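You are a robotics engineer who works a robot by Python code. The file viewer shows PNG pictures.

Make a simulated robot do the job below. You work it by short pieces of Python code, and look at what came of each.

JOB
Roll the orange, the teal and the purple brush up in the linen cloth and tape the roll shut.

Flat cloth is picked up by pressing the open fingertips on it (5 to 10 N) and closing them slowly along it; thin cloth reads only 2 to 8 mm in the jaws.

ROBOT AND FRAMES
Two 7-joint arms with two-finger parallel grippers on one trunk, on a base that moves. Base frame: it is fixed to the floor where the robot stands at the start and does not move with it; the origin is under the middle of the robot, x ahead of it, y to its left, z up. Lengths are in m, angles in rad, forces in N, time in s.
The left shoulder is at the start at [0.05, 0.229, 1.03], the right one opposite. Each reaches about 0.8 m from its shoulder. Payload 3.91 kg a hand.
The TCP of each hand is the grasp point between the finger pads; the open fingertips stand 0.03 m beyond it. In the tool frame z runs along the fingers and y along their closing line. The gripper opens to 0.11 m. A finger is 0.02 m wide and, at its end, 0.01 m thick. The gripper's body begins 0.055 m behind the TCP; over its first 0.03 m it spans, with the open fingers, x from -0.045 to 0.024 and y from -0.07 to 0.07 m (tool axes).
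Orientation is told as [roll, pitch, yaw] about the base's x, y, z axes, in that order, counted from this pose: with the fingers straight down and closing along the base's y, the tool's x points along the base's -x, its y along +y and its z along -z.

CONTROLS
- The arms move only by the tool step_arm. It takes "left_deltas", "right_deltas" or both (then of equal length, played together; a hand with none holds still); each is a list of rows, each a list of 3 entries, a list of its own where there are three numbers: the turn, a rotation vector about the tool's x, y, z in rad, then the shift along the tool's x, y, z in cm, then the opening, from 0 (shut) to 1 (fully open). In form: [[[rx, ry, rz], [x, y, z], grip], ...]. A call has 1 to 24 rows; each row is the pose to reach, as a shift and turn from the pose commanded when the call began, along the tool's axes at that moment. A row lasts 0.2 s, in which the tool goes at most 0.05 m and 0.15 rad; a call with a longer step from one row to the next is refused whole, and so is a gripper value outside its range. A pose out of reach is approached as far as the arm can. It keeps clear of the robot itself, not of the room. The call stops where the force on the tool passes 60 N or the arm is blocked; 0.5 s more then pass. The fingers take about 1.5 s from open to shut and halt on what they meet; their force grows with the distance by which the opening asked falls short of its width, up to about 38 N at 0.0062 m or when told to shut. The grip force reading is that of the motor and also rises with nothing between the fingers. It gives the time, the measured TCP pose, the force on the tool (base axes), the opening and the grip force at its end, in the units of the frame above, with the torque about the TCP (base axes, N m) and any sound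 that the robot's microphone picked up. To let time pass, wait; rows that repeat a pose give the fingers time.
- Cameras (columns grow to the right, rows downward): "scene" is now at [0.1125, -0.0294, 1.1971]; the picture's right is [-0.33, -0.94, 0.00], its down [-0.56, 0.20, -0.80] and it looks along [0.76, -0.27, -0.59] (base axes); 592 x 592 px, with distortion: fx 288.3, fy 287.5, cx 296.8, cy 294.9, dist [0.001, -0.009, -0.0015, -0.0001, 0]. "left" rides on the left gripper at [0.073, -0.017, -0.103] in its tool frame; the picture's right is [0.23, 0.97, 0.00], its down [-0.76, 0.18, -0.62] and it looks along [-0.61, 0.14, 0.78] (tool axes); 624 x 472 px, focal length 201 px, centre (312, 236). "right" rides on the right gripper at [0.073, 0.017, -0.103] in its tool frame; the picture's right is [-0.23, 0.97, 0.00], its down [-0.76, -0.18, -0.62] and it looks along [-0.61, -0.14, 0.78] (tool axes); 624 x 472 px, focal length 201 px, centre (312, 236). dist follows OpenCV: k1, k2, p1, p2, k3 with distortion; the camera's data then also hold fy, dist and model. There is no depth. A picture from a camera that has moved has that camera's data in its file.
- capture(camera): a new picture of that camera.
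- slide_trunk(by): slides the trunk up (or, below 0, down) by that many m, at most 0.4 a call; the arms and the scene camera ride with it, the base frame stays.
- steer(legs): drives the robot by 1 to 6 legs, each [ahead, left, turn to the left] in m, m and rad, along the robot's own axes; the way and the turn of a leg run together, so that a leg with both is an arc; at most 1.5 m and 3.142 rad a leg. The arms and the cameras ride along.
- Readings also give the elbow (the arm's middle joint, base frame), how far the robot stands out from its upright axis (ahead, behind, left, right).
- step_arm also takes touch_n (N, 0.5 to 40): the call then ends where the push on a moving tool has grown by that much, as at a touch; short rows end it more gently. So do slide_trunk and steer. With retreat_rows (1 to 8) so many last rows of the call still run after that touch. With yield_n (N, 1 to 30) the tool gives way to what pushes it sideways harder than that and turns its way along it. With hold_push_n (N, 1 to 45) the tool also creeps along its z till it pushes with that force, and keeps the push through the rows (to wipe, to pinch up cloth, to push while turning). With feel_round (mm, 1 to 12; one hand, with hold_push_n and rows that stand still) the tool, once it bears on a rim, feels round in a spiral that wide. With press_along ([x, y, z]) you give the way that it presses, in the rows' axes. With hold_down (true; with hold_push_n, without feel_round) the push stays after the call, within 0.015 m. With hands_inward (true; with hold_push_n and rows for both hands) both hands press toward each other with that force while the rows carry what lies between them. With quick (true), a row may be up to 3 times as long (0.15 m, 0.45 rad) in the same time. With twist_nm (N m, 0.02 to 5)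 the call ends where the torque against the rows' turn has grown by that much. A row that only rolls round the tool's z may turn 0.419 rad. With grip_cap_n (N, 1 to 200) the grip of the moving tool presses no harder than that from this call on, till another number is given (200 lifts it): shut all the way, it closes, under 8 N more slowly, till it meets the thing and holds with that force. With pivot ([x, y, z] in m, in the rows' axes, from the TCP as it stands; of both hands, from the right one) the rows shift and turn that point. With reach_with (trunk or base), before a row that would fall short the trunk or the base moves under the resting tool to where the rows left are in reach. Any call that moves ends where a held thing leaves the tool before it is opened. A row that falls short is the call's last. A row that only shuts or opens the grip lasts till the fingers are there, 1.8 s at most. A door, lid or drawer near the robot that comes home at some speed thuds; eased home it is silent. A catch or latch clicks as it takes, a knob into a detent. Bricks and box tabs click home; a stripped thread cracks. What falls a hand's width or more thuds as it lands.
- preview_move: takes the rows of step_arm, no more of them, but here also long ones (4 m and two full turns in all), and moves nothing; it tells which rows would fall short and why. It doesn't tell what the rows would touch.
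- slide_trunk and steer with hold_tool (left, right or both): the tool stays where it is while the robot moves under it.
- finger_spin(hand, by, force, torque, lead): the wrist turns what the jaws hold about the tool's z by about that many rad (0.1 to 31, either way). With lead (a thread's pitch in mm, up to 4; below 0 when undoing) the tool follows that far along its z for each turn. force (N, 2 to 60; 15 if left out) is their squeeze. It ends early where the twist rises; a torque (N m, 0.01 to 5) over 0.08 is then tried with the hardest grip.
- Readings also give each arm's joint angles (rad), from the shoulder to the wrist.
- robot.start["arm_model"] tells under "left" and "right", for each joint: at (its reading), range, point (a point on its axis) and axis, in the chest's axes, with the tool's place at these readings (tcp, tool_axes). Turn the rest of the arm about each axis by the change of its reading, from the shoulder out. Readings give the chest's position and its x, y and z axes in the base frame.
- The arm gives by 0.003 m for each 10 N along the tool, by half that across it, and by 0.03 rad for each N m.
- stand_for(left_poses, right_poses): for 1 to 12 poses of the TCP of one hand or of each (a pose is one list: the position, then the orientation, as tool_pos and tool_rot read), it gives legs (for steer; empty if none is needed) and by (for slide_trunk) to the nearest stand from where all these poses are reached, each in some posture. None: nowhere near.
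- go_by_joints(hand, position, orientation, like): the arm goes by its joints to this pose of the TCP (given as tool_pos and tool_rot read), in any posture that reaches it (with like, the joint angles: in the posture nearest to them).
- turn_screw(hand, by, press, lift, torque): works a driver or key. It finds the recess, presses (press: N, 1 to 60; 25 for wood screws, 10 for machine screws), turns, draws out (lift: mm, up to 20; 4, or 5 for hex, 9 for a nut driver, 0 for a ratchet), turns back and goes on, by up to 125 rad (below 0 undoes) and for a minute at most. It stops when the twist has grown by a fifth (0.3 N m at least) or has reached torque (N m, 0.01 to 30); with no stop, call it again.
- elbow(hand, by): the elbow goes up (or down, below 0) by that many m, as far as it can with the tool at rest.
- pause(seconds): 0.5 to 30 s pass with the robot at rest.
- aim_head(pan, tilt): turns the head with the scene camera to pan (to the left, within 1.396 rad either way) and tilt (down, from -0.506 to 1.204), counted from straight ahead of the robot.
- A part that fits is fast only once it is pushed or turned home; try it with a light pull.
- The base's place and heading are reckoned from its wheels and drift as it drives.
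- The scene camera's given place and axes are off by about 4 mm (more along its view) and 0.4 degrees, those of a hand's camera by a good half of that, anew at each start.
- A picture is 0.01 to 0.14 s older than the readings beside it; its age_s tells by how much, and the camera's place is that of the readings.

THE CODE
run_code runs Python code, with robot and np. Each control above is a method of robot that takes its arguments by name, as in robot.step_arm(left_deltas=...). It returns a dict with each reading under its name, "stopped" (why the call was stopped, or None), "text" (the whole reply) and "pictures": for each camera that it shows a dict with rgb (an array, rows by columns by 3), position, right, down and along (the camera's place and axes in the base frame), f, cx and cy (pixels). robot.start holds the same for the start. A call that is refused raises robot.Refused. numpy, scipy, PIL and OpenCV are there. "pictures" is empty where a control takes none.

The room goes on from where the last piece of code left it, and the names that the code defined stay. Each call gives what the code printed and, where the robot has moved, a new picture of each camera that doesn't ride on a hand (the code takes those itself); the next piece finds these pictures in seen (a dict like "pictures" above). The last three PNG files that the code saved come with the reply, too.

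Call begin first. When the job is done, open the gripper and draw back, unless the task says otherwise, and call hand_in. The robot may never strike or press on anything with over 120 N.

Request:
begin()

```text
The code runs in /workdir/runs/start0.
time: 0.0
left_tool_pos: [0.4066, 0.0937, 1.1678]
left_tool_rot: [-0.001, -0.001, 0.001]
left_force: [-0.5, 0.2, -0.4]
left_moment: [-0.01, 0.03, 0.01]
left_opening: 0.1101
left_gripper_force: 0.0
left_joint angles: [2.265, 0.387, -1.492, 1.346, -0.972, 2.011, -2.018]
left_elbow: [0.2749, 0.3257, 1.2223]
right_tool_pos: [0.3908, -0.2786, 1.1782]
right_tool_rot: [-0.001, 0.0, 0.0]
right_force: [-0.6, 0.0, -0.5]
right_moment: [0.02, 0.0, 0.01]
right_opening: 0.11
right_gripper_force: 0.1
right_joint angles: [-0.288, 2.496, 0.747, 1.447, -0.696, 1.852, -2.637]
right_elbow: [0.1371, -0.4051, 1.271]
trunk travel left (down, up): [-0.25, 0.253]
robot x, y, heading: [0.0004, -0.0029, -0.004]
stands out: [0.451, 0.295, 0.392, 0.479]
chest position: [0.0003, 0.0012, 1.0308]
chest axes: [[1.0, 0.0, 0.0], [0.0, 1.0, 0.0], [0.0, 0.0, 1.0]]
head pan, tilt: [-0.34, 0.637]
at 0 s; pictures: scene
```

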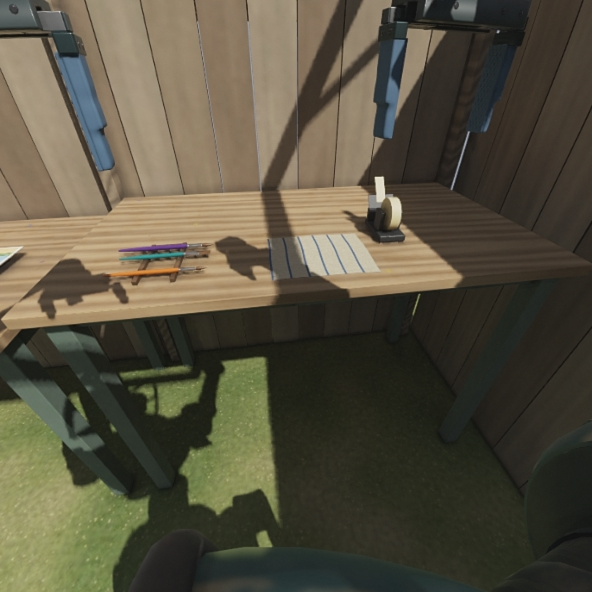

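```python
from PIL import Image
import cv2
print({k:v for k,v in robot.start.items() if k not in('pictures','text')})
p=robot.start['pictures']['scene']
print({k:v for k,v in p.items() if k!='rgb'})
Image.fromarray(p['rgb']).crop((80,150,450,330)).resize((1480,720),Image.LANCZOS).save('a.png')
for c in ['left','right']:
    r=robot.capture(camera=c)
    print({k:v for k,v in r['pictures'][c].items() if k!='rgb'})
    Image.fromarray(r['pictures'][c]['rgb']).resize((1248,944),Image.LANCZOS).save(c+'.png')
```

```text
{'stopped': None, 'time': 0.0, 'left_tool_pos': [0.4066, 0.0937, 1.1678], 'left_tool_rot': [-0.001, -0.001, 0.001], 'left_force': [-0.5, 0.2, -0.4], 'left_moment': [-0.01, 0.03, 0.01], 'left_opening': 0.1101, 'left_gripper_force': 0.0, 'left_joint angles': [2.265, 0.387, -1.492, 1.346, -0.972, 2.011, -2.018], 'left_elbow': [0.2749, 0.3257, 1.2223], 'right_tool_pos': [0.3908, -0.2786, 1.1782], 'right_tool_rot': [-0.001, 0.0, 0.0], 'right_force': [-0.6, 0.0, -0.5], 'right_moment': [0.02, 0.0, 0.01], 'right_opening': 0.11, 'right_gripper_force': 0.1, 'right_joint angles': [-0.288, 2.496, 0.747, 1.447, -0.696, 1.852, -2.637], 'right_elbow': [0.1371, -0.4051, 1.271], 'trunk travel left (down, up)': [-0.25, 0.253], 'robot x, y, heading': [0.0004, -0.0029, -0.004], 'stands out': [0.451, 0.295, 0.392, 0.479], 'chest position': [0.0003, 0.0012, 1.0308], 'chest axes': [[1.0, 0.0, 0.0], [0.0, 1.0, 0.0], [0.0, 0.0, 1.0]], 'head pan, tilt': [-0.34, 0.637], 'arm_model': {'left': {'at': [2.26491, 0.38676, -1.49226, 1.34513, -0.9725, 2.00992, -2.0176], 'range': [[-1.15192, 2.96706], [-0.40143, 2.56563], [-2.56563, 2.56563], [0.03491, 2.51327], [-2.86234, 2.86234], [-2.00713, 2.00713], [-3.00197, 3.00197]], 'point': [[0.05, 0.1646, 0.0], [0.05, 0.229, 0.0], [0.1162, 0.2641,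 0.0551], [0.2755, 0.3275, 0.1897], [0.3259, 0.2607, 0.2407], [0.4059, 0.0943, 0.3276], [0.4059, 0.0943, 0.2726]], 'axis': [[0.0, -1.0, 0.0], [-0.6397, 0.0, 0.7686], [-0.7119, -0.3772, -0.5924], [0.6605, -0.0727, -0.7473], [-0.392, 0.8155, -0.4258], [0.9012, 0.4334, 0.0005], [-0.0007, 0.0004, 1.0]], 'slides': [False, False, False, False, False, False, False], 'tcp': [0.406, 0.0942, 0.1376], 'tool_axes': [[-1.0, -0.0015, -0.0007], [-0.0015, 1.0, -0.0004], [0.0007, -0.0004, -1.0]]}, 'right': {'at': [-0.28833, 2.49547, 0.74787, 1.44723, -0.69674, 1.85127, -2.63667], 'range': [[-1.15192, 2.96706], [-0.40143, 2.56563], [-2.56563, 2.56563], [0.03491, 2.51327], [-2.86234, 2.86234], [-2.00713, 2.00713], [-3.00197, 3.00197]], 'point': [[0.05, -0.1646, 0.0], [0.05, -0.229, 0.0], [0.0711, -0.285, 0.0712], [0.1368, -0.4048, 0.241], [0.22, -0.3735, 0.2823], [0.3916, -0.2787, 0.3388], [0.3916, -0.2787, 0.2838]], 'axis': [[0.0, -1.0, 0.0], [-0.9587, 0.0, 0.2843], [0.227, -0.6021, 0.7655], [-0.5265, 0.5854, 0.6166], [0.841, 0.4647, 0.277], [-0.4836, 0.8753, -0.0001], [0.0001, 0.0, -1.0]], 'slides': [False, False, False, False, False, False, False], 'tcp': [0.3916, -0.2787, 0.1488], 'tool_axes': [[-1.0, 0.0001, -0.0001], [0.0001, 1.0, 0.0], [0.0001, 0.0, -1.0]]}}}
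{'position': array([ 0.1125, -0.0294,  1.1971]), 'right': array([-0.333 , -0.9429,  0.    ]), 'down': array([-0.561 ,  0.1982, -0.8037]), 'along': array([ 0.7579, -0.2677, -0.595 ]), 'f': 288.3, 'cx': 296.8, 'cy': 294.9, 'fy': 287.5, 'dist': array([ 0.001 , -0.009 , -0.0015, -0.0001,  0.    ]), 'model': 'radial', 'age_s': 0.03}
{'position': array([0.3321, 0.0754, 1.2709]), 'right': array([-0.2297,  0.9733, -0.0022]), 'down': array([0.7609, 0.181 , 0.6231]), 'along': array([ 0.6069,  0.1413, -0.7822]), 'f': 201.3, 'cx': 312.0, 'cy': 236.0, 'age_s': 0.032}
{'position': array([ 0.3179, -0.2608,  1.2832]), 'right': array([ 2.282e-01,  9.736e-01, -1.000e-04]), 'down': array([ 0.7615, -0.1784,  0.6231]), 'along': array([ 0.6066, -0.1423, -0.7822]), 'f': 201.3, 'cx': 312.0, 'cy': 236.0, 'age_s': 0.04}
at 0 s; pictures: a.png, left.png, right.png
```

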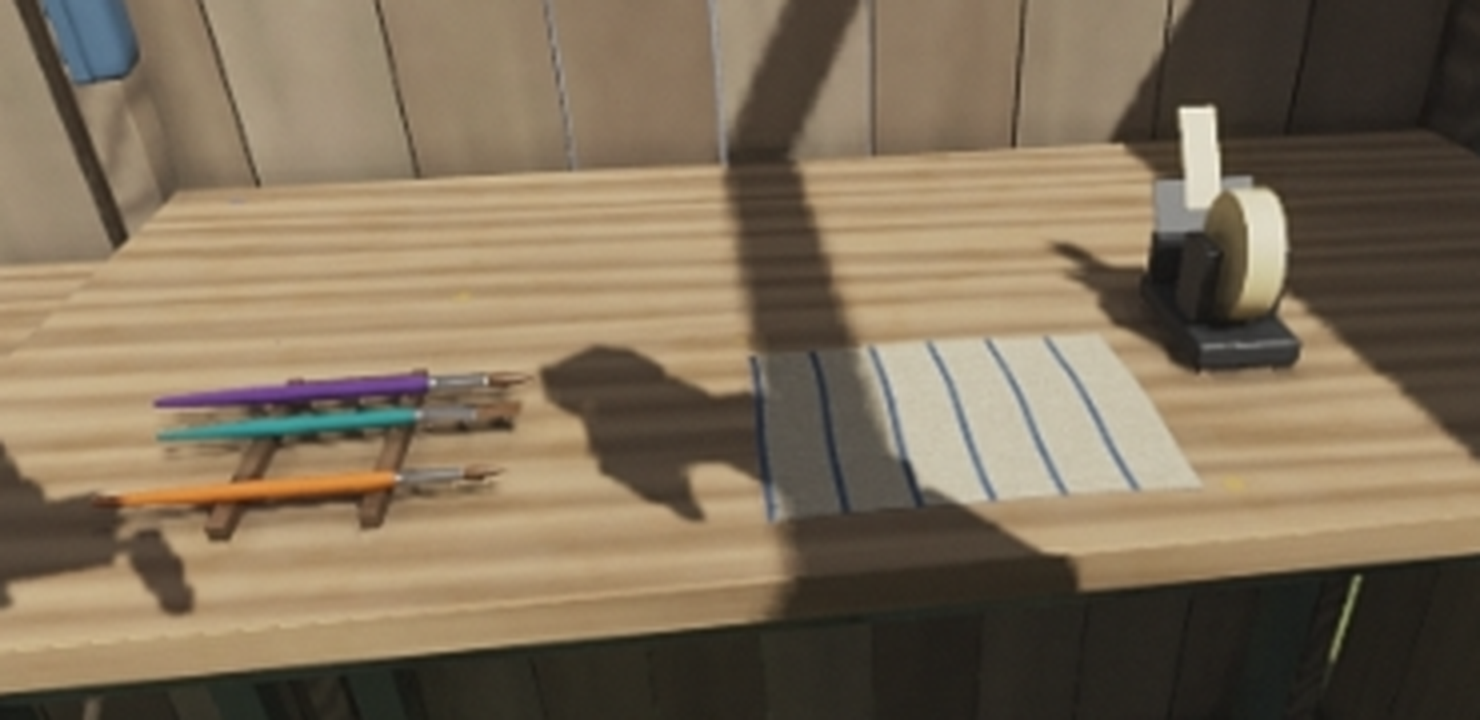

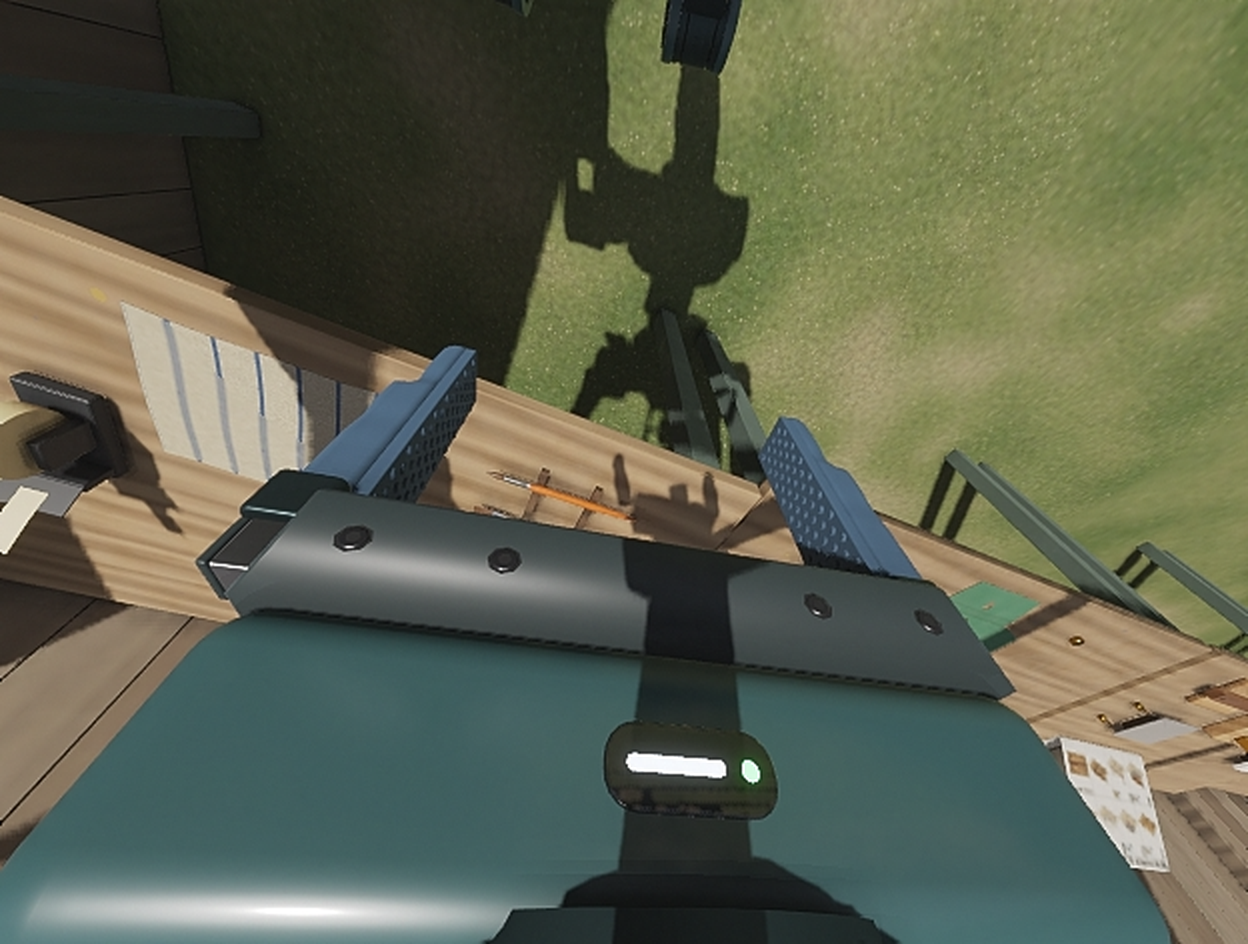

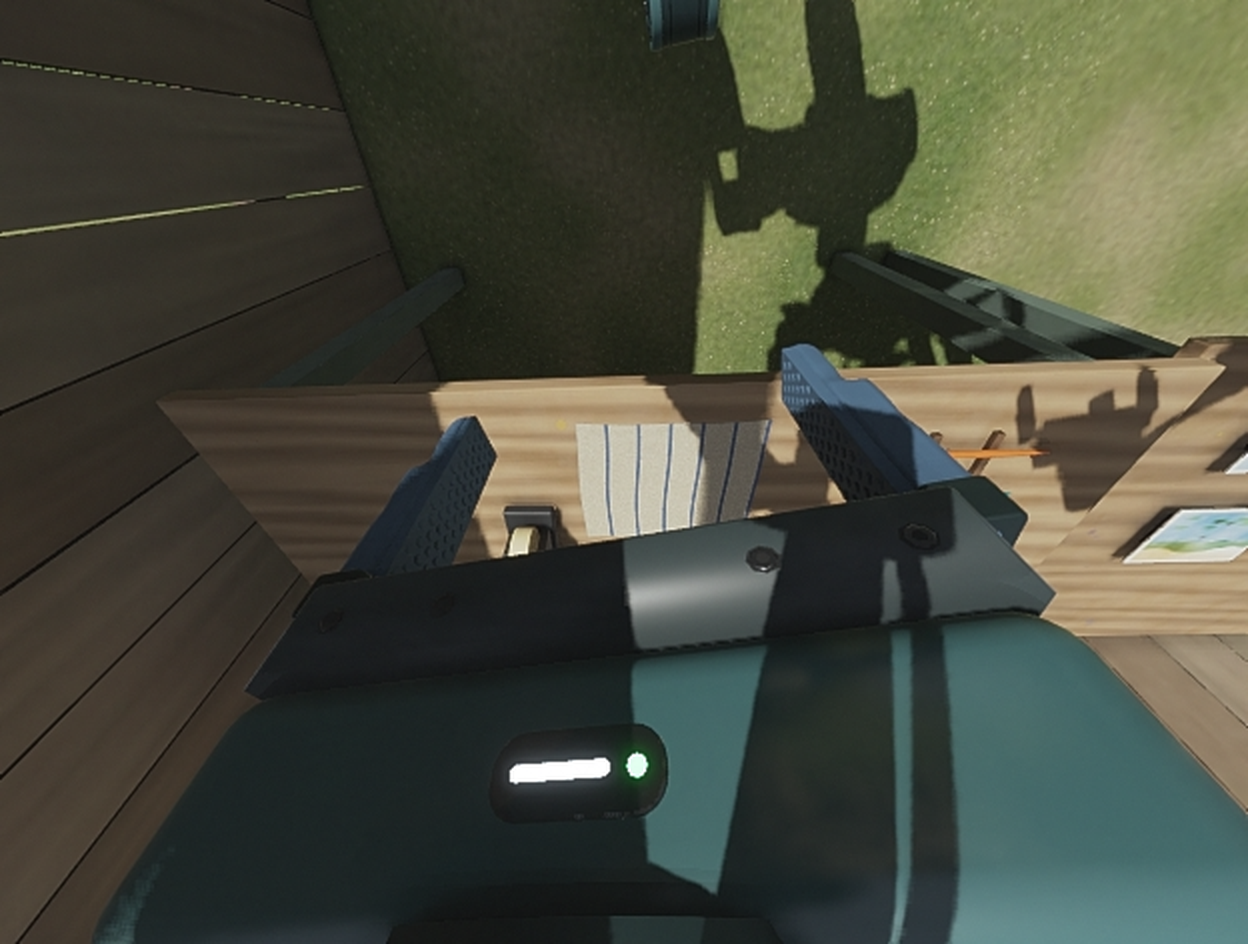

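```python
from scipy.spatial.transform import Rotation as Rot
R0=np.diag([-1.,1,-1])
def rpy2R(r): return Rot.from_euler('xyz',r).as_matrix()@R0
def R2rpy(R): return Rot.from_matrix(R@R0).as_euler('xyz')
def ray(p,u,v):
    x=(u-p['cx'])/p['f']; y=(v-p['cy'])/p.get('fy',p['f'])
    if 'dist' in p:
        K=np.array([[p['f'],0,p['cx']],[0,p['fy'],p['cy']],[0,0,1.]])
        x,y=cv2.undistortPoints(np.array([[[u,v]]],float),K,np.array(p['dist'],float))[0,0]
    d=np.array(p['right'])*x+np.array(p['down'])*y+np.array(p['along'])
    return np.array(p['position']),d/np.linalg.norm(d)
def onz(p,u,v,z):
    o,d=ray(p,u,v); return o+d*(z-o[2])/d[2]
def proj(p,P):
    q=np.array(P,float)-p['position']; c=np.array([q@p['right'],q@p['down'],q@p['along']])
    if 'dist' in p:
        K=np.array([[p['f'],0,p['cx']],[0,p['fy'],p['cy']],[0,0,1.]])
        return cv2.projectPoints(c.reshape(1,3),np.zeros(3),np.zeros(3),K,np.array(p['dist'],float))[0][0,0]
    return np.array([p['cx']+p['f']*c[0]/c[2],p['cy']+p['f']*c[1]/c[2]])
def tri(*obs):
    A=np.zeros((3,3));b=np.zeros(3)
    for p,u,v in obs:
        o,d=ray(p,u,v);M=np.eye(3)-np.outer(d,d);A+=M;b+=M@o
    P=np.linalg.solve(A,b)
    return P.round(4),[ (proj(p,P)-[u,v]).round(1).tolist() for p,u,v in obs]
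def cap(c): return robot.capture(camera=c)['pictures'][c]
def save(p,name,box=None,s=2,rot=False):
    im=Image.fromarray(p['rgb'])
    if box: im=im.crop(box)
    im=im.resize((int(im.width*s),int(im.height*s)),Image.LANCZOS)
    if rot: im=im.rotate(180)
    im.save(name)
S0=robot.start['pictures']['scene'];L0=cap('left');Rr0=cap('right')
def sc(x,y): return (S0,80+x/4-.5,150+y/4-.5)
print('near right',tri(sc(1201,486),(L0,122/2,303/2),(Rr0,577/2,424/2)))
print('near left',tri(sc(767,519),(Rr0,771/2,420/2)))
print('far right',tri(sc(1102,335),(L0,165/2,451/2),(Rr0,588/2,535/2)))
print('orange tip',tri(sc(505,472),(L0,487/2,472/2)))
print('orange end',tri(sc(95,503),(L0,634/2,518/2),(Rr0,1049/2,453/2)))
print('tape top',tri(sc(1198,106),(L0,0,548/2)))
```

```text
near right (array([ 0.5569, -0.3758,  0.8645]), [[-0.8, 0.6], [-1.5, 0.0], [-0.1, -0.0]])
near left (array([ 0.6041, -0.1465,  0.8658]), [[0.0, -0.0], [-0.0, -0.0]])
far right (array([ 0.7498, -0.4194,  0.8634]), [[-1.1, 0.6], [-1.6, 0.2], [-0.3, -0.1]])
orange tip (array([ 0.6791, -0.0216,  0.8759]), [[-0.4, 0.3], [-0.4, 0.1]])
orange end (array([0.7151, 0.1789, 0.8795]), [[-0.3, -0.8], [-0.0, 1.1], [-1.1, -1.7]])
tape top (array([ 0.8184, -0.514 ,  0.9848]), [[-1.3, 1.9], [-4.4, 1.3]])
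at 0 s; pictures: none, as the robot has not moved
```

```python
ZT=0.865
def projN(p,P):
    q=P-np.array(p['position']); c=np.stack([q@p['right'],q@p['down'],q@p['along']],-1)
    z=np.where(c[...,2]>1e-3,c[...,2],np.nan)
    x=c[...,0]/z;y=c[...,1]/z
    if 'dist' in p:
        k1,k2,p1,p2,k3=p['dist'];r2=x*x+y*y;f=1+k1*r2+k2*r2*r2+k3*r2**3
        x,y=x*f+2*p1*x*y+p2*(r2+2*x*x),y*f+p1*(r2+2*y*y)+2*p2*x*y
    return np.nan_to_num(p['cx']+p['f']*x,nan=-99),np.nan_to_num(p['cy']+p.get('fy',p['f'])*y,nan=-99)
def top(p,xr,yr,z,res=0.001,name=None,grid=0.05,Rz=None,org=None):
    xs=np.arange(xr[1],xr[0],-res);ys=np.arange(yr[1],yr[0],-res)
    X,Y=np.meshgrid(xs,ys,indexing='ij');P=np.stack([X,Y,np.full_like(X,z)],-1)
    if Rz is not None: P=P@Rz.T+org
    u,v=projN(p,P)
    im=cv2.remap(p['rgb'],u.astype(np.float32),v.astype(np.float32),cv2.INTER_CUBIC)
    if grid:
        ov=im.copy()
        for x in np.arange(np.ceil(xr[0]/grid)*grid,xr[1],grid):
            i=int(round((xr[1]-x)/res));cv2.line(ov,(0,i),(im.shape[1],i),(0,255,255),1)
        for y in np.arange(np.ceil(yr[0]/grid)*grid,yr[1],grid):
            j=int(round((yr[1]-y)/res));cv2.line(ov,(j,0),(j,im.shape[0]),(0,255,255),1)
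        im=cv2.addWeighted(im,.75,ov,.25,0)
        for x in np.arange(np.ceil(xr[0]/grid)*grid,xr[1],grid):
            i=int(round((xr[1]-x)/res));cv2.putText(im,'%.2f'%x,(2,i-2),0,.45,(255,0,0),1)
        for y in np.arange(np.ceil(yr[0]/grid)*grid,yr[1],grid):
            j=int(round((yr[1]-y)/res));cv2.putText(im,'%.2f'%y,(j+2,12),0,.45,(255,0,0),1)
    if name: Image.fromarray(im).save(name)
    return im
top(S0,(0.3,1.3),(-0.95,0.45),ZT,name='a.png',grid=0.1);
print(onz(S0,2,318,ZT),onz(S0,580,269,ZT))
```

```text
[0.64224532 0.33298791 0.865     ] [ 0.41608257 -0.80306235  0.865     ]
at 0 s; pictures: a.png
```

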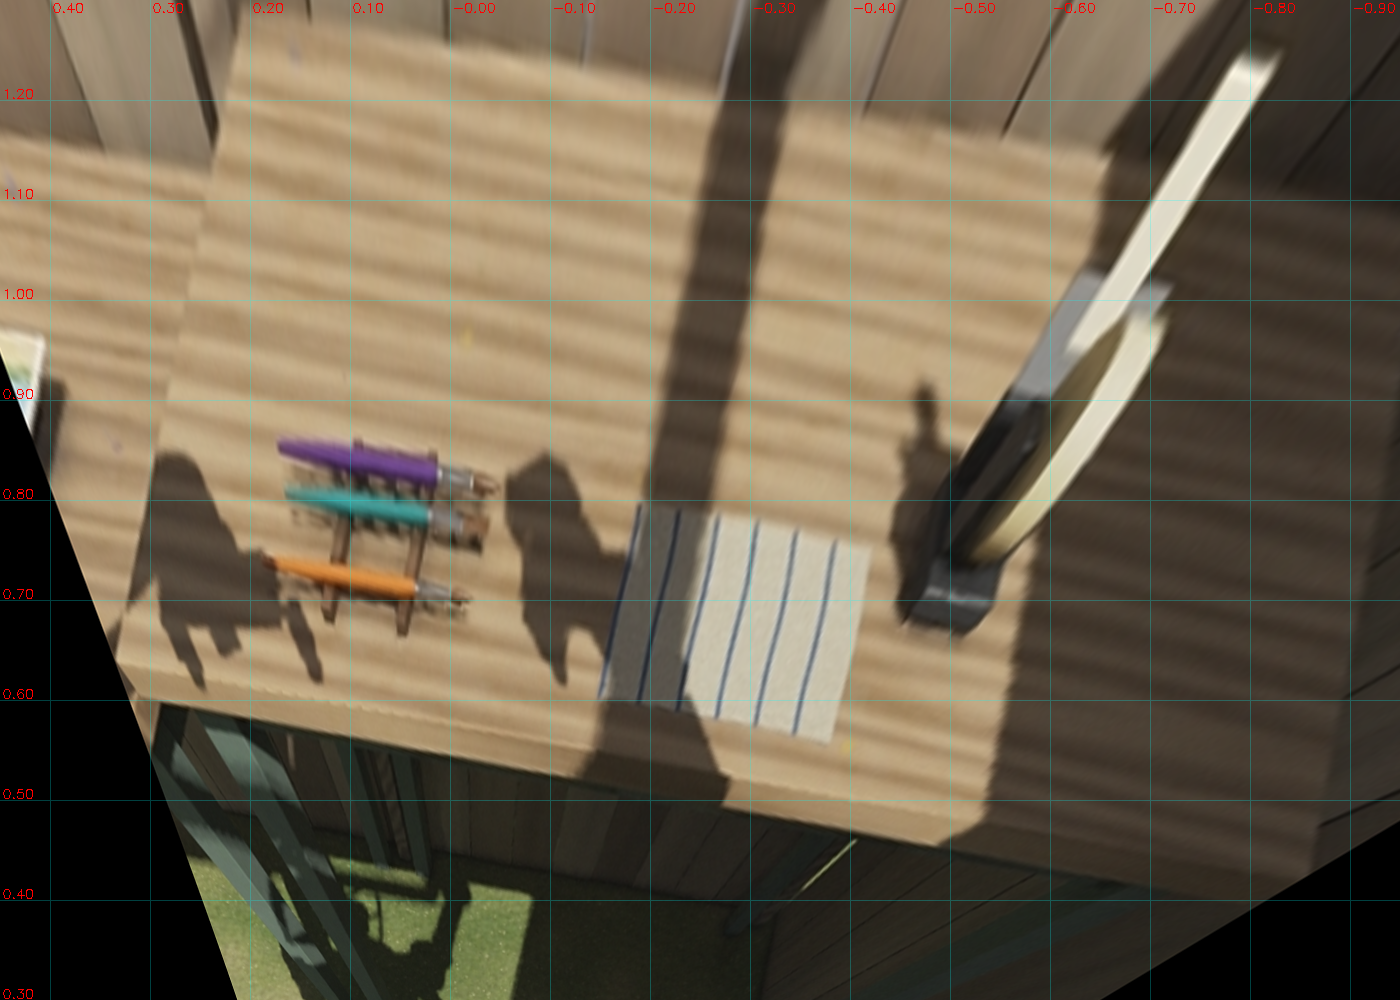

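```python
def show(r,keys=None):
    for k in ['stopped','time','left_tool_pos','left_tool_rot','left_force','left_opening','right_tool_pos','right_tool_rot','right_force','right_opening','robot x, y, heading','stands out','chest position']:
        if k in r: print(k,r[k])
r=robot.slide_trunk(by=0.15)
r=robot.steer(legs=[[0,0,-0.192],[0.20,-0.09,0]])
print(r['text'])
r=robot.aim_head(pan=0,tilt=0.85)
```

```text
time: 5.1
left_tool_pos: [0.5945, -0.1158, 1.3171]
left_tool_rot: [0.0, 0.001, -0.195]
left_force: [-0.2, -0.8, -1.4]
left_moment: [-0.01, 0.01, 0.02]
left_opening: 0.1101
left_gripper_force: 0.0
left_joint angles: [2.265, 0.386, -1.491, 1.344, -0.974, 2.012, -2.018]
left_elbow: [0.5127, 0.1386, 1.3674]
right_tool_pos: [0.5074, -0.4782, 1.3286]
right_tool_rot: [-0.001, -0.001, -0.198]
right_force: [-0.6, -0.4, 1.0]
right_moment: [-0.01, -0.02, 0.0]
right_opening: 0.11
right_gripper_force: 0.1
right_joint angles: [-0.286, 2.498, 0.745, 1.445, -0.695, 1.852, -2.639]
right_elbow: [0.2321, -0.5545, 1.4219]
trunk travel left (down, up): [-0.399, 0.104]
robot x, y, heading: [0.1764, -0.1284, -0.198]
stands out: [0.452, 0.295, 0.392, 0.478]
chest position: [0.178, -0.1287, 1.1784]
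chest axes: [[0.9806, -0.196, -0.0005], [0.196, 0.9806, 0.0002], [0.0005, -0.0003, 1.0]]
head pan, tilt: [-0.34, 0.637]
at 6 s; pictures: scene
```

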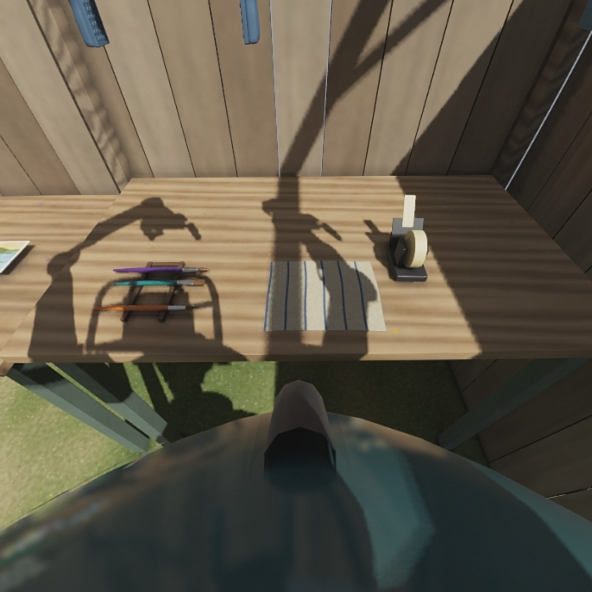

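```python
TH=-0.198;RZ=Rot.from_euler('z',TH).as_matrix();ORG=np.array([0.1764,-0.1284,0])
def T2B(P): return RZ@np.array(P,float)+ORG
def B2T(P): return RZ.T@(np.array(P,float)-ORG)
def toT(p):
    q=dict(p);q['position']=B2T(p['position'])
    for k in('right','down','along'): q[k]=RZ.T@np.array(p[k])
    return q
def cap(c): return toT(robot.capture(camera=c)['pictures'][c])
LAST={}
def upd(r):
    global LAST
    for k,v in r.items():
        if k not in('pictures',): LAST[k]=v
    return r
def pose(h,r=None):
    r=r or LAST
    return B2T(r[h+'_tool_pos']),RZ.T@rpy2R(r[h+'_tool_rot'])
def st(hs=('left','right')):
    for h in hs:
        P,R=pose(h)
        print(h,'pos',P.round(4),'rpy',R2rpy(R).round(3),'F',(RZ.T@np.array(LAST[h+'_force'])).round(1),'M',(RZ.T@np.array(LAST[h+'_moment'])).round(2),'open',LAST[h+'_opening'],'gf',LAST[h+'_gripper_force'])
    print('  t',LAST['time'],'stopped',LAST['stopped'])
r=upd(robot.pause(seconds=0.5));st()
print(r.keys())
S1=cap('scene');print({k:v for k,v in S1.items() if k!='rgb'})
top(S1,(0.3,0.8),(-0.4,0.5),ZT,res=0.0006,name='a.png');
save(S1,'b.png',(240,180,460,350),6)
```

```text
left pos [0.4074 0.0947 1.3173] rpy [0.    0.001 0.003] F [ 0.2  0.4 -0.3] M [-0.01 -0.04  0.01] open 0.1101 gf 0.0
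right pos [ 0.3934 -0.278   1.3289] rpy [-0.001 -0.001 -0.   ] F [-0.4 -0.1 -0.2] M [-0.02  0.01  0.01] open 0.11 gf 0.1
  t 6.8 stopped None
dict_keys(['stopped', 'text', 'time', 'left_tool_pos', 'left_tool_rot', 'left_force', 'left_mean force', 'left_moment', 'left_opening', 'left_gripper_force', 'left_joint angles', 'left_elbow', 'right_tool_pos', 'right_tool_rot', 'right_force', 'right_mean force', 'right_moment', 'right_opening', 'right_gripper_force', 'right_joint angles', 'right_elbow', 'trunk travel left (down, up)', 'robot x, y, heading', 'stands out', 'chest position', 'chest axes', 'head pan, tilt', 'pictures'])
{'position': array([1.09785650e-01, 3.01698268e-04, 1.32860000e+00]), 'right': array([-8.07598115e-04, -9.99996844e-01,  0.00000000e+00]), 'down': array([-7.50595823e-01,  6.64171868e-04, -6.60800000e-01]), 'along': array([ 6.60715708e-01, -5.41994471e-04, -7.50600000e-01]), 'f': 288.3, 'cx': 296.8, 'cy': 294.9, 'fy': 287.5, 'dist': array([ 0.001 , -0.009 , -0.0015, -0.0001,  0.    ]), 'model': 'radial', 'age_s': 0.026}
at 7 s; pictures: scene, a.png, b.png
```

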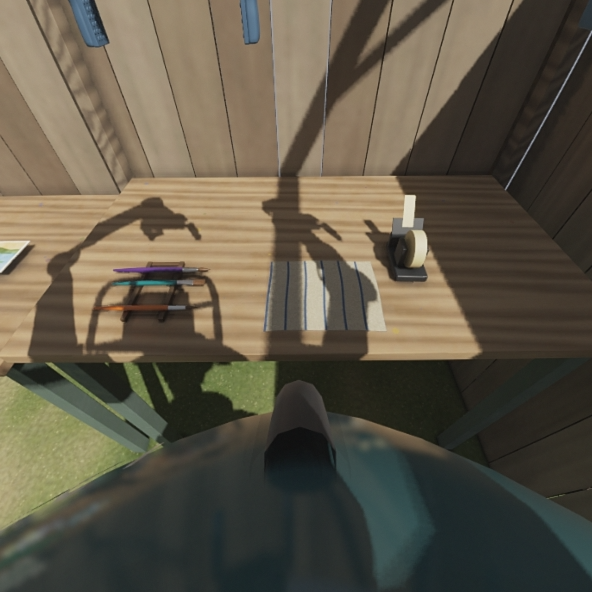

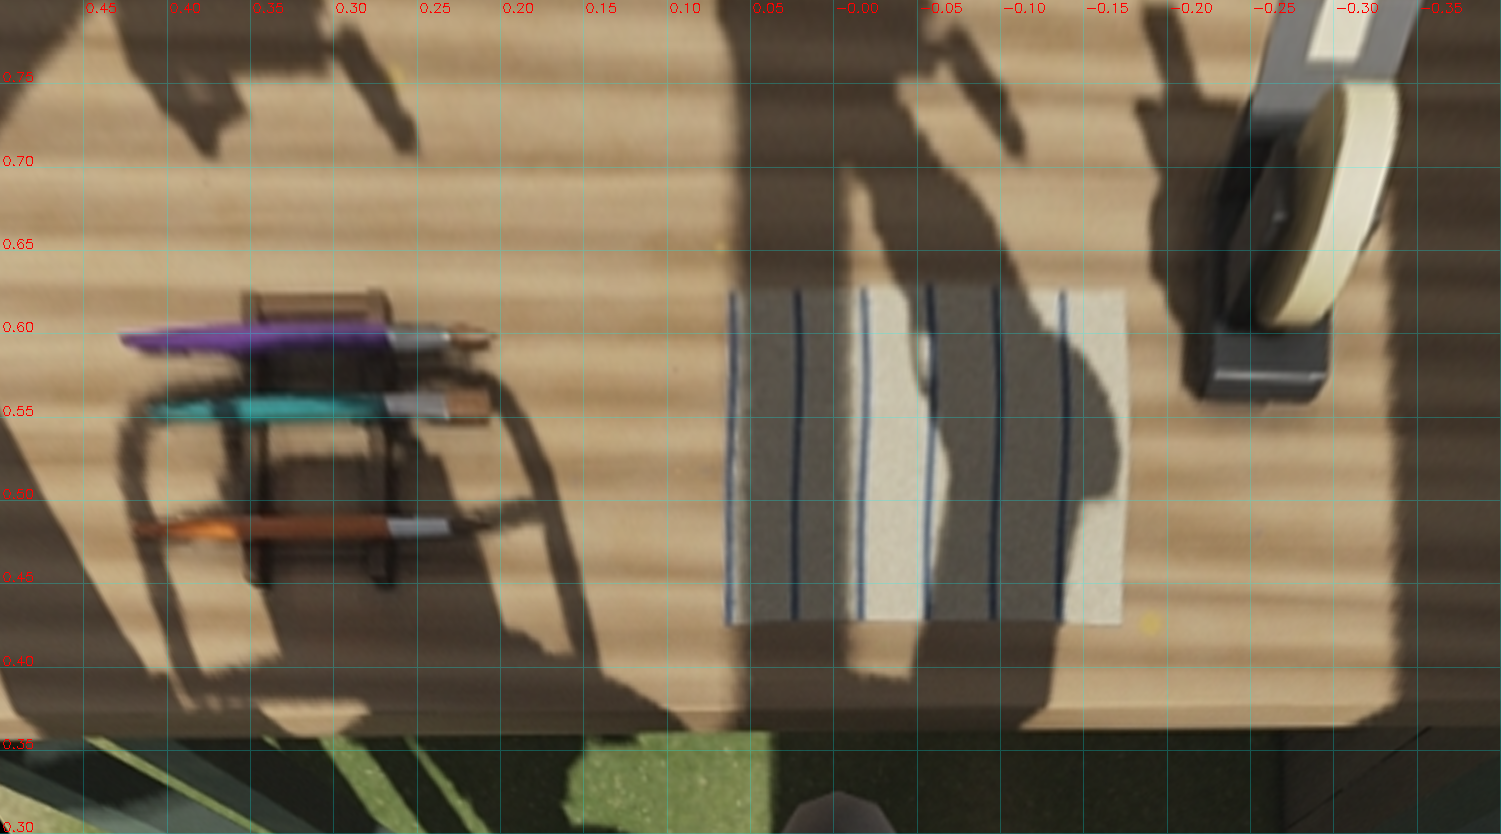

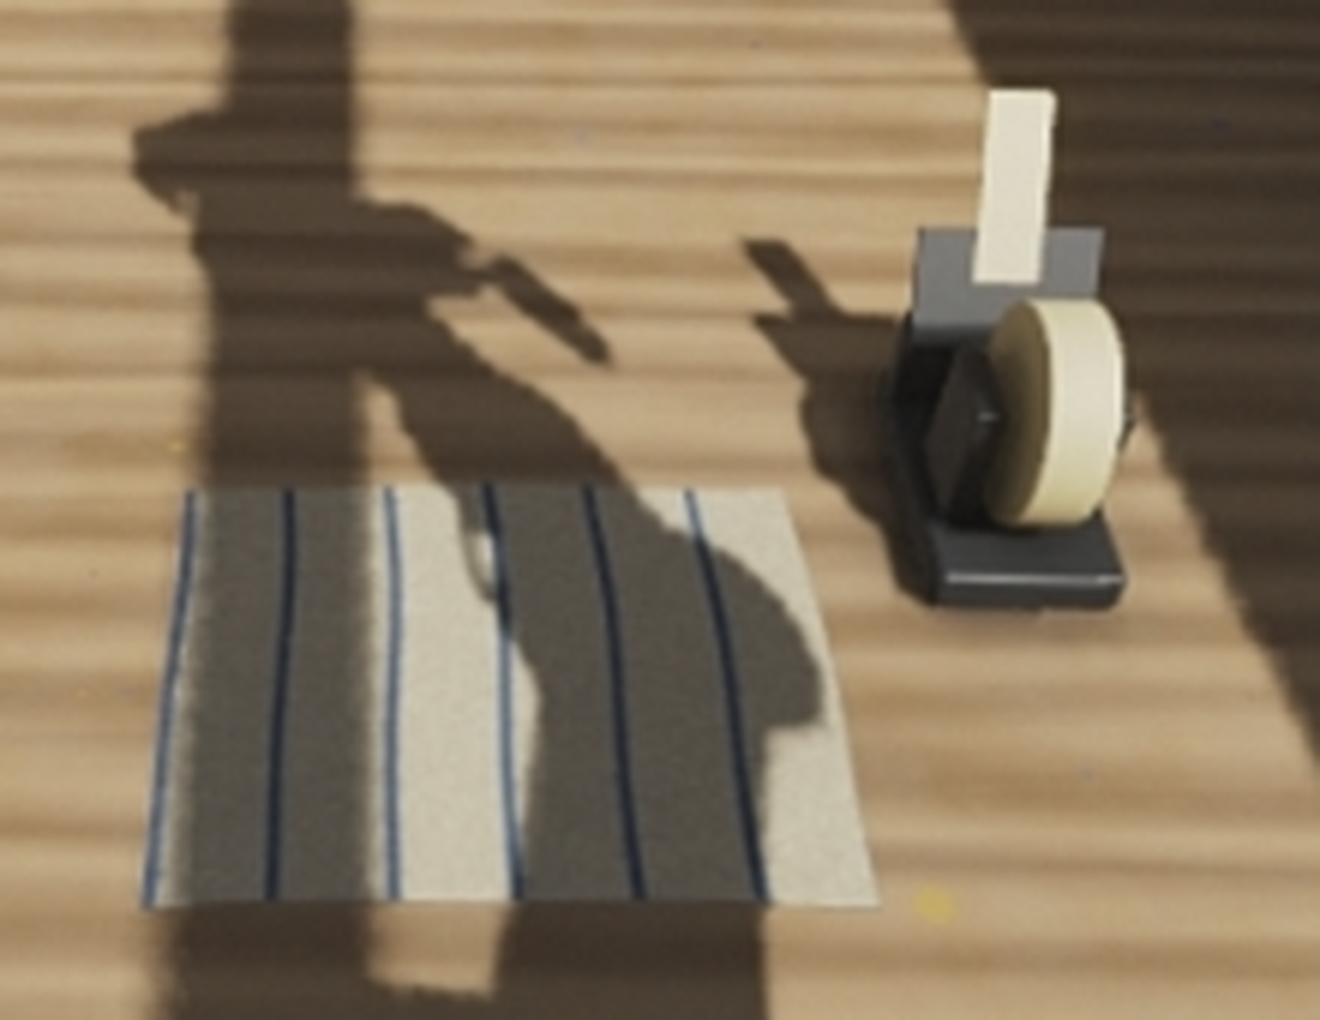

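```python
GRIP={'left':1.0,'right':1.0}
def mkR(roll=0,pitch=0,yaw=0): return rpy2R([roll,pitch,yaw])
def interp(P0,Ra,P1,Rb,n):
    rv=Rot.from_matrix(Ra.T@Rb).as_rotvec()
    return [(P0+(P1-P0)*k/n,Ra@Rot.from_rotvec(rv*k/n).as_matrix()) for k in range(1,n+1)]
def nsteps(P0,Ra,P1,Rb,ds,dr):
    return max(1,int(np.ceil(max(np.linalg.norm(P1-P0)/ds,Rot.from_matrix(Ra.T@Rb).magnitude()/dr))))
def rows(P0,Ra,path,g):
    gs=g if hasattr(g,'__len__') else [g]*len(path)
    return [[Rot.from_matrix(Ra.T@R).as_rotvec().tolist(),(100*Ra.T@(P-P0)).tolist(),float(gg)] for (P,R),gg in zip(path,gs)]
def play(paths,grips=None,ref=None,**kw):
    # paths: {hand:[(P,R)...]} in the table frame
    grips=grips or {}
    ref=dict(ref or {})
    for h in paths:
        if h not in ref: ref[h]=pose(h)
    n=max(len(p) for p in paths.values())
    G={}
    for h in paths:
        paths[h]=list(paths[h])+[paths[h][-1]]*(n-len(paths[h]))
        g=grips.get(h); g=GRIP[h] if g is None else g
        g=list(g) if hasattr(g,'__len__') else [g]*n
        G[h]=g+[g[-1]]*(n-len(g))
    for i in range(0,n,24):
        a={h+'_deltas':rows(*ref[h],paths[h][i:i+24],G[h][i:i+24]) for h in paths}
        r=upd(robot.step_arm(**a,**kw))
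        for h in paths:
            ref[h]=paths[h][i:i+24][-1];GRIP[h]=G[h][i:i+24][-1]
        if r['stopped']: print('STOP:',r['stopped']);break
    return r
def go(h,P=None,R=None,g=None,ds=0.035,dr=0.12,d=None,**kw):
    P0,Ra=pose(h)
    P=P0 if P is None else np.array(P,float); R=Ra if R is None else R
    if d is not None: P=P+np.array(d,float)
    r=play({h:interp(P0,Ra,P,R,nsteps(P0,Ra,P,R,ds,dr))},{h:g},**kw)
    P1,R1=pose(h)
    e=np.linalg.norm(P1-P);er=Rot.from_matrix(R1.T@R).magnitude()
    if (e>0.003 or er>0.03) and not r['stopped']: print('off',h,(P1-P).round(4),round(er,3))
    return r
def go2(tl,tr,gl=None,gr=None,ds=0.035,dr=0.12,**kw):
    T={'left':tl,'right':tr};cur={h:pose(h) for h in T}
    T={h:(cur[h][0] if T[h][0] is None else np.array(T[h][0],float),cur[h][1] if T[h][1] is None else T[h][1]) for h in T}
    n=max(nsteps(*cur[h],*T[h],ds,dr) for h in T)
    return play({h:interp(*cur[h],*T[h],n) for h in T},{'left':gl,'right':gr},**kw)
def prev(h,poses,g=None):
    P0,Ra=pose(h)
    r=robot.preview_move(**{h+'_deltas':rows(P0,Ra,[(np.array(P,float),R) for P,R in poses],GRIP[h] if g is None else g)})
    return r['text']
print(prev('left',[([0.45,0.3,1.2],mkR()),([0.58,0.32,1.02],mkR())]))
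print(prev('right',[([0.45,-0.2,1.2],mkR()),([0.58,-0.08,1.05],mkR())]))
```

```text
every row is in reach
right hand would fall short: row 2 (row 2: joint 1, 2 at its end (1 is at the shoulder); short by 0.149 m and 0.0 rad; another posture of the arm reaches the last pose; with reach_with the robot looks for a place from which the rows are in reach)
at 7 s; pictures: scene
```

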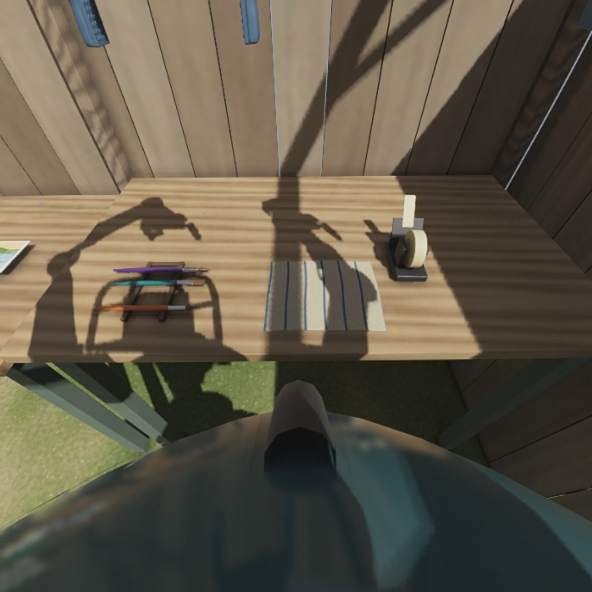

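```python
from scipy.optimize import least_squares
AM=robot.start['arm_model']
def fk(h,q,allp=False):
    m=AM[h];Rr=np.eye(3);t=np.zeros(3);pts=[]
    for i in range(7):
        a=np.array(m['axis'][i]);a=a/np.linalg.norm(a);p=np.array(m['point'][i])
        pts.append(Rr@p+t)
        Ri=Rot.from_rotvec(a*(q[i]-m['at'][i])).as_matrix()
        t=Rr@(p-Ri@p)+t;Rr=Rr@Ri
    P=Rr@np.array(m['tcp'])+t;R=Rr@np.array(m['tool_axes']).T
    return (P,R,np.array(pts)) if allp else (P,R)
def chest(): return B2T(LAST['chest position']),RZ.T@np.array(LAST['chest axes']).T
def ik(h,P,R,q0=None,n=12,ch=None,seed=0):
    c,C=ch or chest();Pc=C.T@(np.array(P,float)-c);Rc=C.T@R
    rg=np.array(AM[h]['range']);mid=rg.mean(1);hw=(rg[:,1]-rg[:,0])/2
    def f(q):
        p,r=fk(h,q)
        return np.r_[(p-Pc)*100,Rot.from_matrix(r.T@Rc).as_rotvec()*20,0.3*((q-mid)/hw)**3]
    rs=np.random.RandomState(seed);out=[]
    for k in range(1 if q0 is not None else n):
        s=least_squares(f,np.clip(q0,rg[:,0]+1e-3,rg[:,1]-1e-3) if q0 is not None else mid+hw*rs.uniform(-.7,.7,7),bounds=(rg[:,0],rg[:,1]),max_nfev=60)
        if np.linalg.norm(s.fun[:6])<0.3 and not any(np.abs(s.x-o[0]).max()<0.2 for o in out):
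            out.append((s.x.round(2),round(float((hw-np.abs(s.x-mid)).min()),2),(C@fk(h,s.x,True)[2][3]+c).round(2)))
    return sorted(out,key=lambda o:-o[1])
for h in('left','right'):
    P,R=fk(h,LAST[h+'_joint angles']);c,C=chest();print(C@P+c,pose(h)[0])
for h,P,yaw in [('right',[0.45,-0.2,1.1],0),('right',[0.5,-0.1,0.9],0),('right',[0.5,-0.1,0.9],1.57),('right',[0.5,-0.1,0.9],-1.57),('right',[0.5,-0.1,0.9],3.14),('left',[0.5,0.3,0.9],0),('left',[0.5,0.3,0.9],1.57),('left',[0.5,0.3,0.9],-1.57),('left',[0.5,0.,0.9],-1.57)]:
    print(h,P,yaw)
    for o in ik(h,P,mkR(0,0,yaw),n=8): print('   ',o)
```

```text
[0.40767208 0.09455717 1.31651983] [0.40743294 0.09469582 1.3173    ]
[ 0.39339943 -0.2785522   1.32814051] [ 0.39336132 -0.27795303  1.3289    ]
right [0.45, -0.2, 1.1] 0
    (array([ 2.01,  0.79, -1.78,  1.78, -1.25,  1.61, -2.18]), 0.4, array([ 0.26, -0.44,  1.27]))
    (array([ 1.99,  0.79, -1.76,  1.78,  1.88, -1.62,  0.97]), 0.39, array([ 0.27, -0.44,  1.27]))
    (array([-0.84,  2.45,  0.95,  1.78, -1.05,  1.38, -2.28]), 0.12, array([ 0.24, -0.41,  1.34]))
right [0.5, -0.1, 0.9] 0
    (array([ 1.5 ,  0.45, -1.76,  1.5 , -1.62,  1.35, -2.08]), 0.65, array([ 0.34, -0.35,  1.16]))
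    (array([ 1.44,  0.46, -1.67,  1.49,  1.47, -1.41,  1.05]), 0.6, array([ 0.34, -0.35,  1.14]))
right [0.5, -0.1, 0.9] 1.57
    (array([ 1.44,  0.46, -1.67,  1.5 ,  1.47, -1.41, -0.52]), 0.6, array([ 0.34, -0.35,  1.14]))
    (array([ 1.48,  0.45, -1.73,  1.49, -1.64,  1.37,  2.63]), 0.37, array([ 0.34, -0.35,  1.15]))
right [0.5, -0.1, 0.9] -1.57
    (array([ 1.5 ,  0.45, -1.75,  1.5 , -1.62,  1.36, -0.51]), 0.65, array([ 0.34, -0.35,  1.15]))
    (array([ 1.44,  0.46, -1.66,  1.49,  1.46, -1.41,  2.62]), 0.38, array([ 0.34, -0.35,  1.14]))
right [0.5, -0.1, 0.9] 3.14
    (array([ 1.5 ,  0.45, -1.75,  1.5 , -1.62,  1.36,  1.06]), 0.65, array([ 0.34, -0.35,  1.15]))
    (array([ 1.45,  0.45, -1.68,  1.5 ,  1.48, -1.4 , -2.08]), 0.61, array([ 0.34, -0.35,  1.14]))
left [0.5, 0.3, 0.9] 0
    (array([ 1.37,  0.92, -1.57,  1.56,  1.45, -1.42,  0.65]), 0.59, array([0.25, 0.46, 1.14]))
    (array([ 1.45,  0.91, -1.67,  1.56, -1.65,  1.37, -2.49]), 0.51, array([0.25, 0.46, 1.15]))
    (array([ 1.95, -0.36,  2.46,  1.56,  1.09,  0.89,  2.28]), 0.04, array([0.33, 0.13, 1.27]))
    (array([ 0.77, -0.32,  0.63,  1.56, -0.71, -2.01, -0.65]), 0.0, array([0.27, 0.14, 0.98]))
    (array([-1.15,  2.46,  0.6 ,  1.56, -1.15,  0.93, -2.57]), 0.0, array([0.28, 0.42, 1.26]))
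left [0.5, 0.3, 0.9] 1.57
    (array([ 1.43,  0.92, -1.65,  1.56, -1.65,  1.38, -0.92]), 0.63, array([0.25, 0.46, 1.15]))
    (array([ 1.3 ,  0.91, -1.46,  1.56,  1.41, -1.46,  2.21]), 0.54, array([0.25, 0.46, 1.13]))
    (array([ 0.8 , -0.36,  0.68,  1.56,  2.37,  1.98, -2.26]), 0.03, array([0.27, 0.13, 0.98]))
    (array([-1.15,  2.46,  0.6 ,  1.56,  1.99, -0.93,  2.14]), 0.0, array([0.28, 0.42, 1.26]))
    (array([ 0.77, -0.32,  0.63,  1.56, -0.71, -2.01,  0.92]), 0.0, array([0.27, 0.14, 0.98]))
    (array([-1.15,  2.46,  0.6 ,  1.56, -1.15,  0.92, -1.  ]), 0.0, array([0.28, 0.42, 1.26]))
left [0.5, 0.3, 0.9] -1.57
    (array([ 1.42,  0.92, -1.63,  1.56, -1.66,  1.39,  2.22]), 0.62, array([0.25, 0.46, 1.15]))
    (array([ 1.37,  0.92, -1.57,  1.56,  1.45, -1.42, -0.92]), 0.59, array([0.25, 0.46, 1.14]))
    (array([ 0.83, -0.39,  0.73,  1.56,  2.32,  1.95,  0.85]), 0.01, array([0.28, 0.12, 0.99]))
    (array([ 0.77, -0.32,  0.62,  1.56, -0.71, -2.01, -2.22]), 0.0, array([0.27, 0.14, 0.98]))
left [0.5, 0.0, 0.9] -1.57
    (array([ 1.44,  0.17, -1.67,  1.29,  1.48, -1.42, -0.43]), 0.57, array([0.36, 0.26, 1.14]))
    (array([ 1.49,  0.16, -1.74,  1.29, -1.6 ,  1.37,  2.71]), 0.29, array([0.36, 0.26, 1.15]))
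at 7 s; pictures: none, as the robot has not moved
```

```python
def gj(h,P,R,like):
    r=upd(robot.go_by_joints(hand=h,position=T2B(P).tolist(),orientation=R2rpy(RZ@R).tolist(),like=[float(x) for x in like]))
    print(h,'joints',r[h+'_joint angles'],r['stopped']);return r
go('left',[0.45,0.3,1.2],mkR())
gj('right',[0.45,-0.2,1.15],mkR(),[2.01,0.79,-1.78,1.78,-1.25,1.61,-2.18])
go2(([0.57,0.32,1.0],mkR()),([0.57,-0.06,1.03],mkR()))
st()
L1=cap('left');R1=cap('right');save(L1,'left.png',rot=True);save(R1,'right.png',rot=True)
```

```text
right joints [2.032, 0.768, -1.676, 1.71, -1.215, 1.737, -2.187] None
left pos [0.571  0.3209 0.9995] rpy [-0.001 -0.004 -0.01 ] F [ 0.3 -0.6  0.5] M [ 0.04 -0.01 -0.01] open 0.1101 gf 0.1
right pos [ 0.5695 -0.0593  1.031 ] rpy [-0.001 -0.001 -0.   ] F [ 0.5 -0.1  1.3] M [ 0.01 -0.01 -0.01] open 0.11 gf 0.1
  t 16.2 stopped None
at 16 s; pictures: scene, left.png, right.png
```

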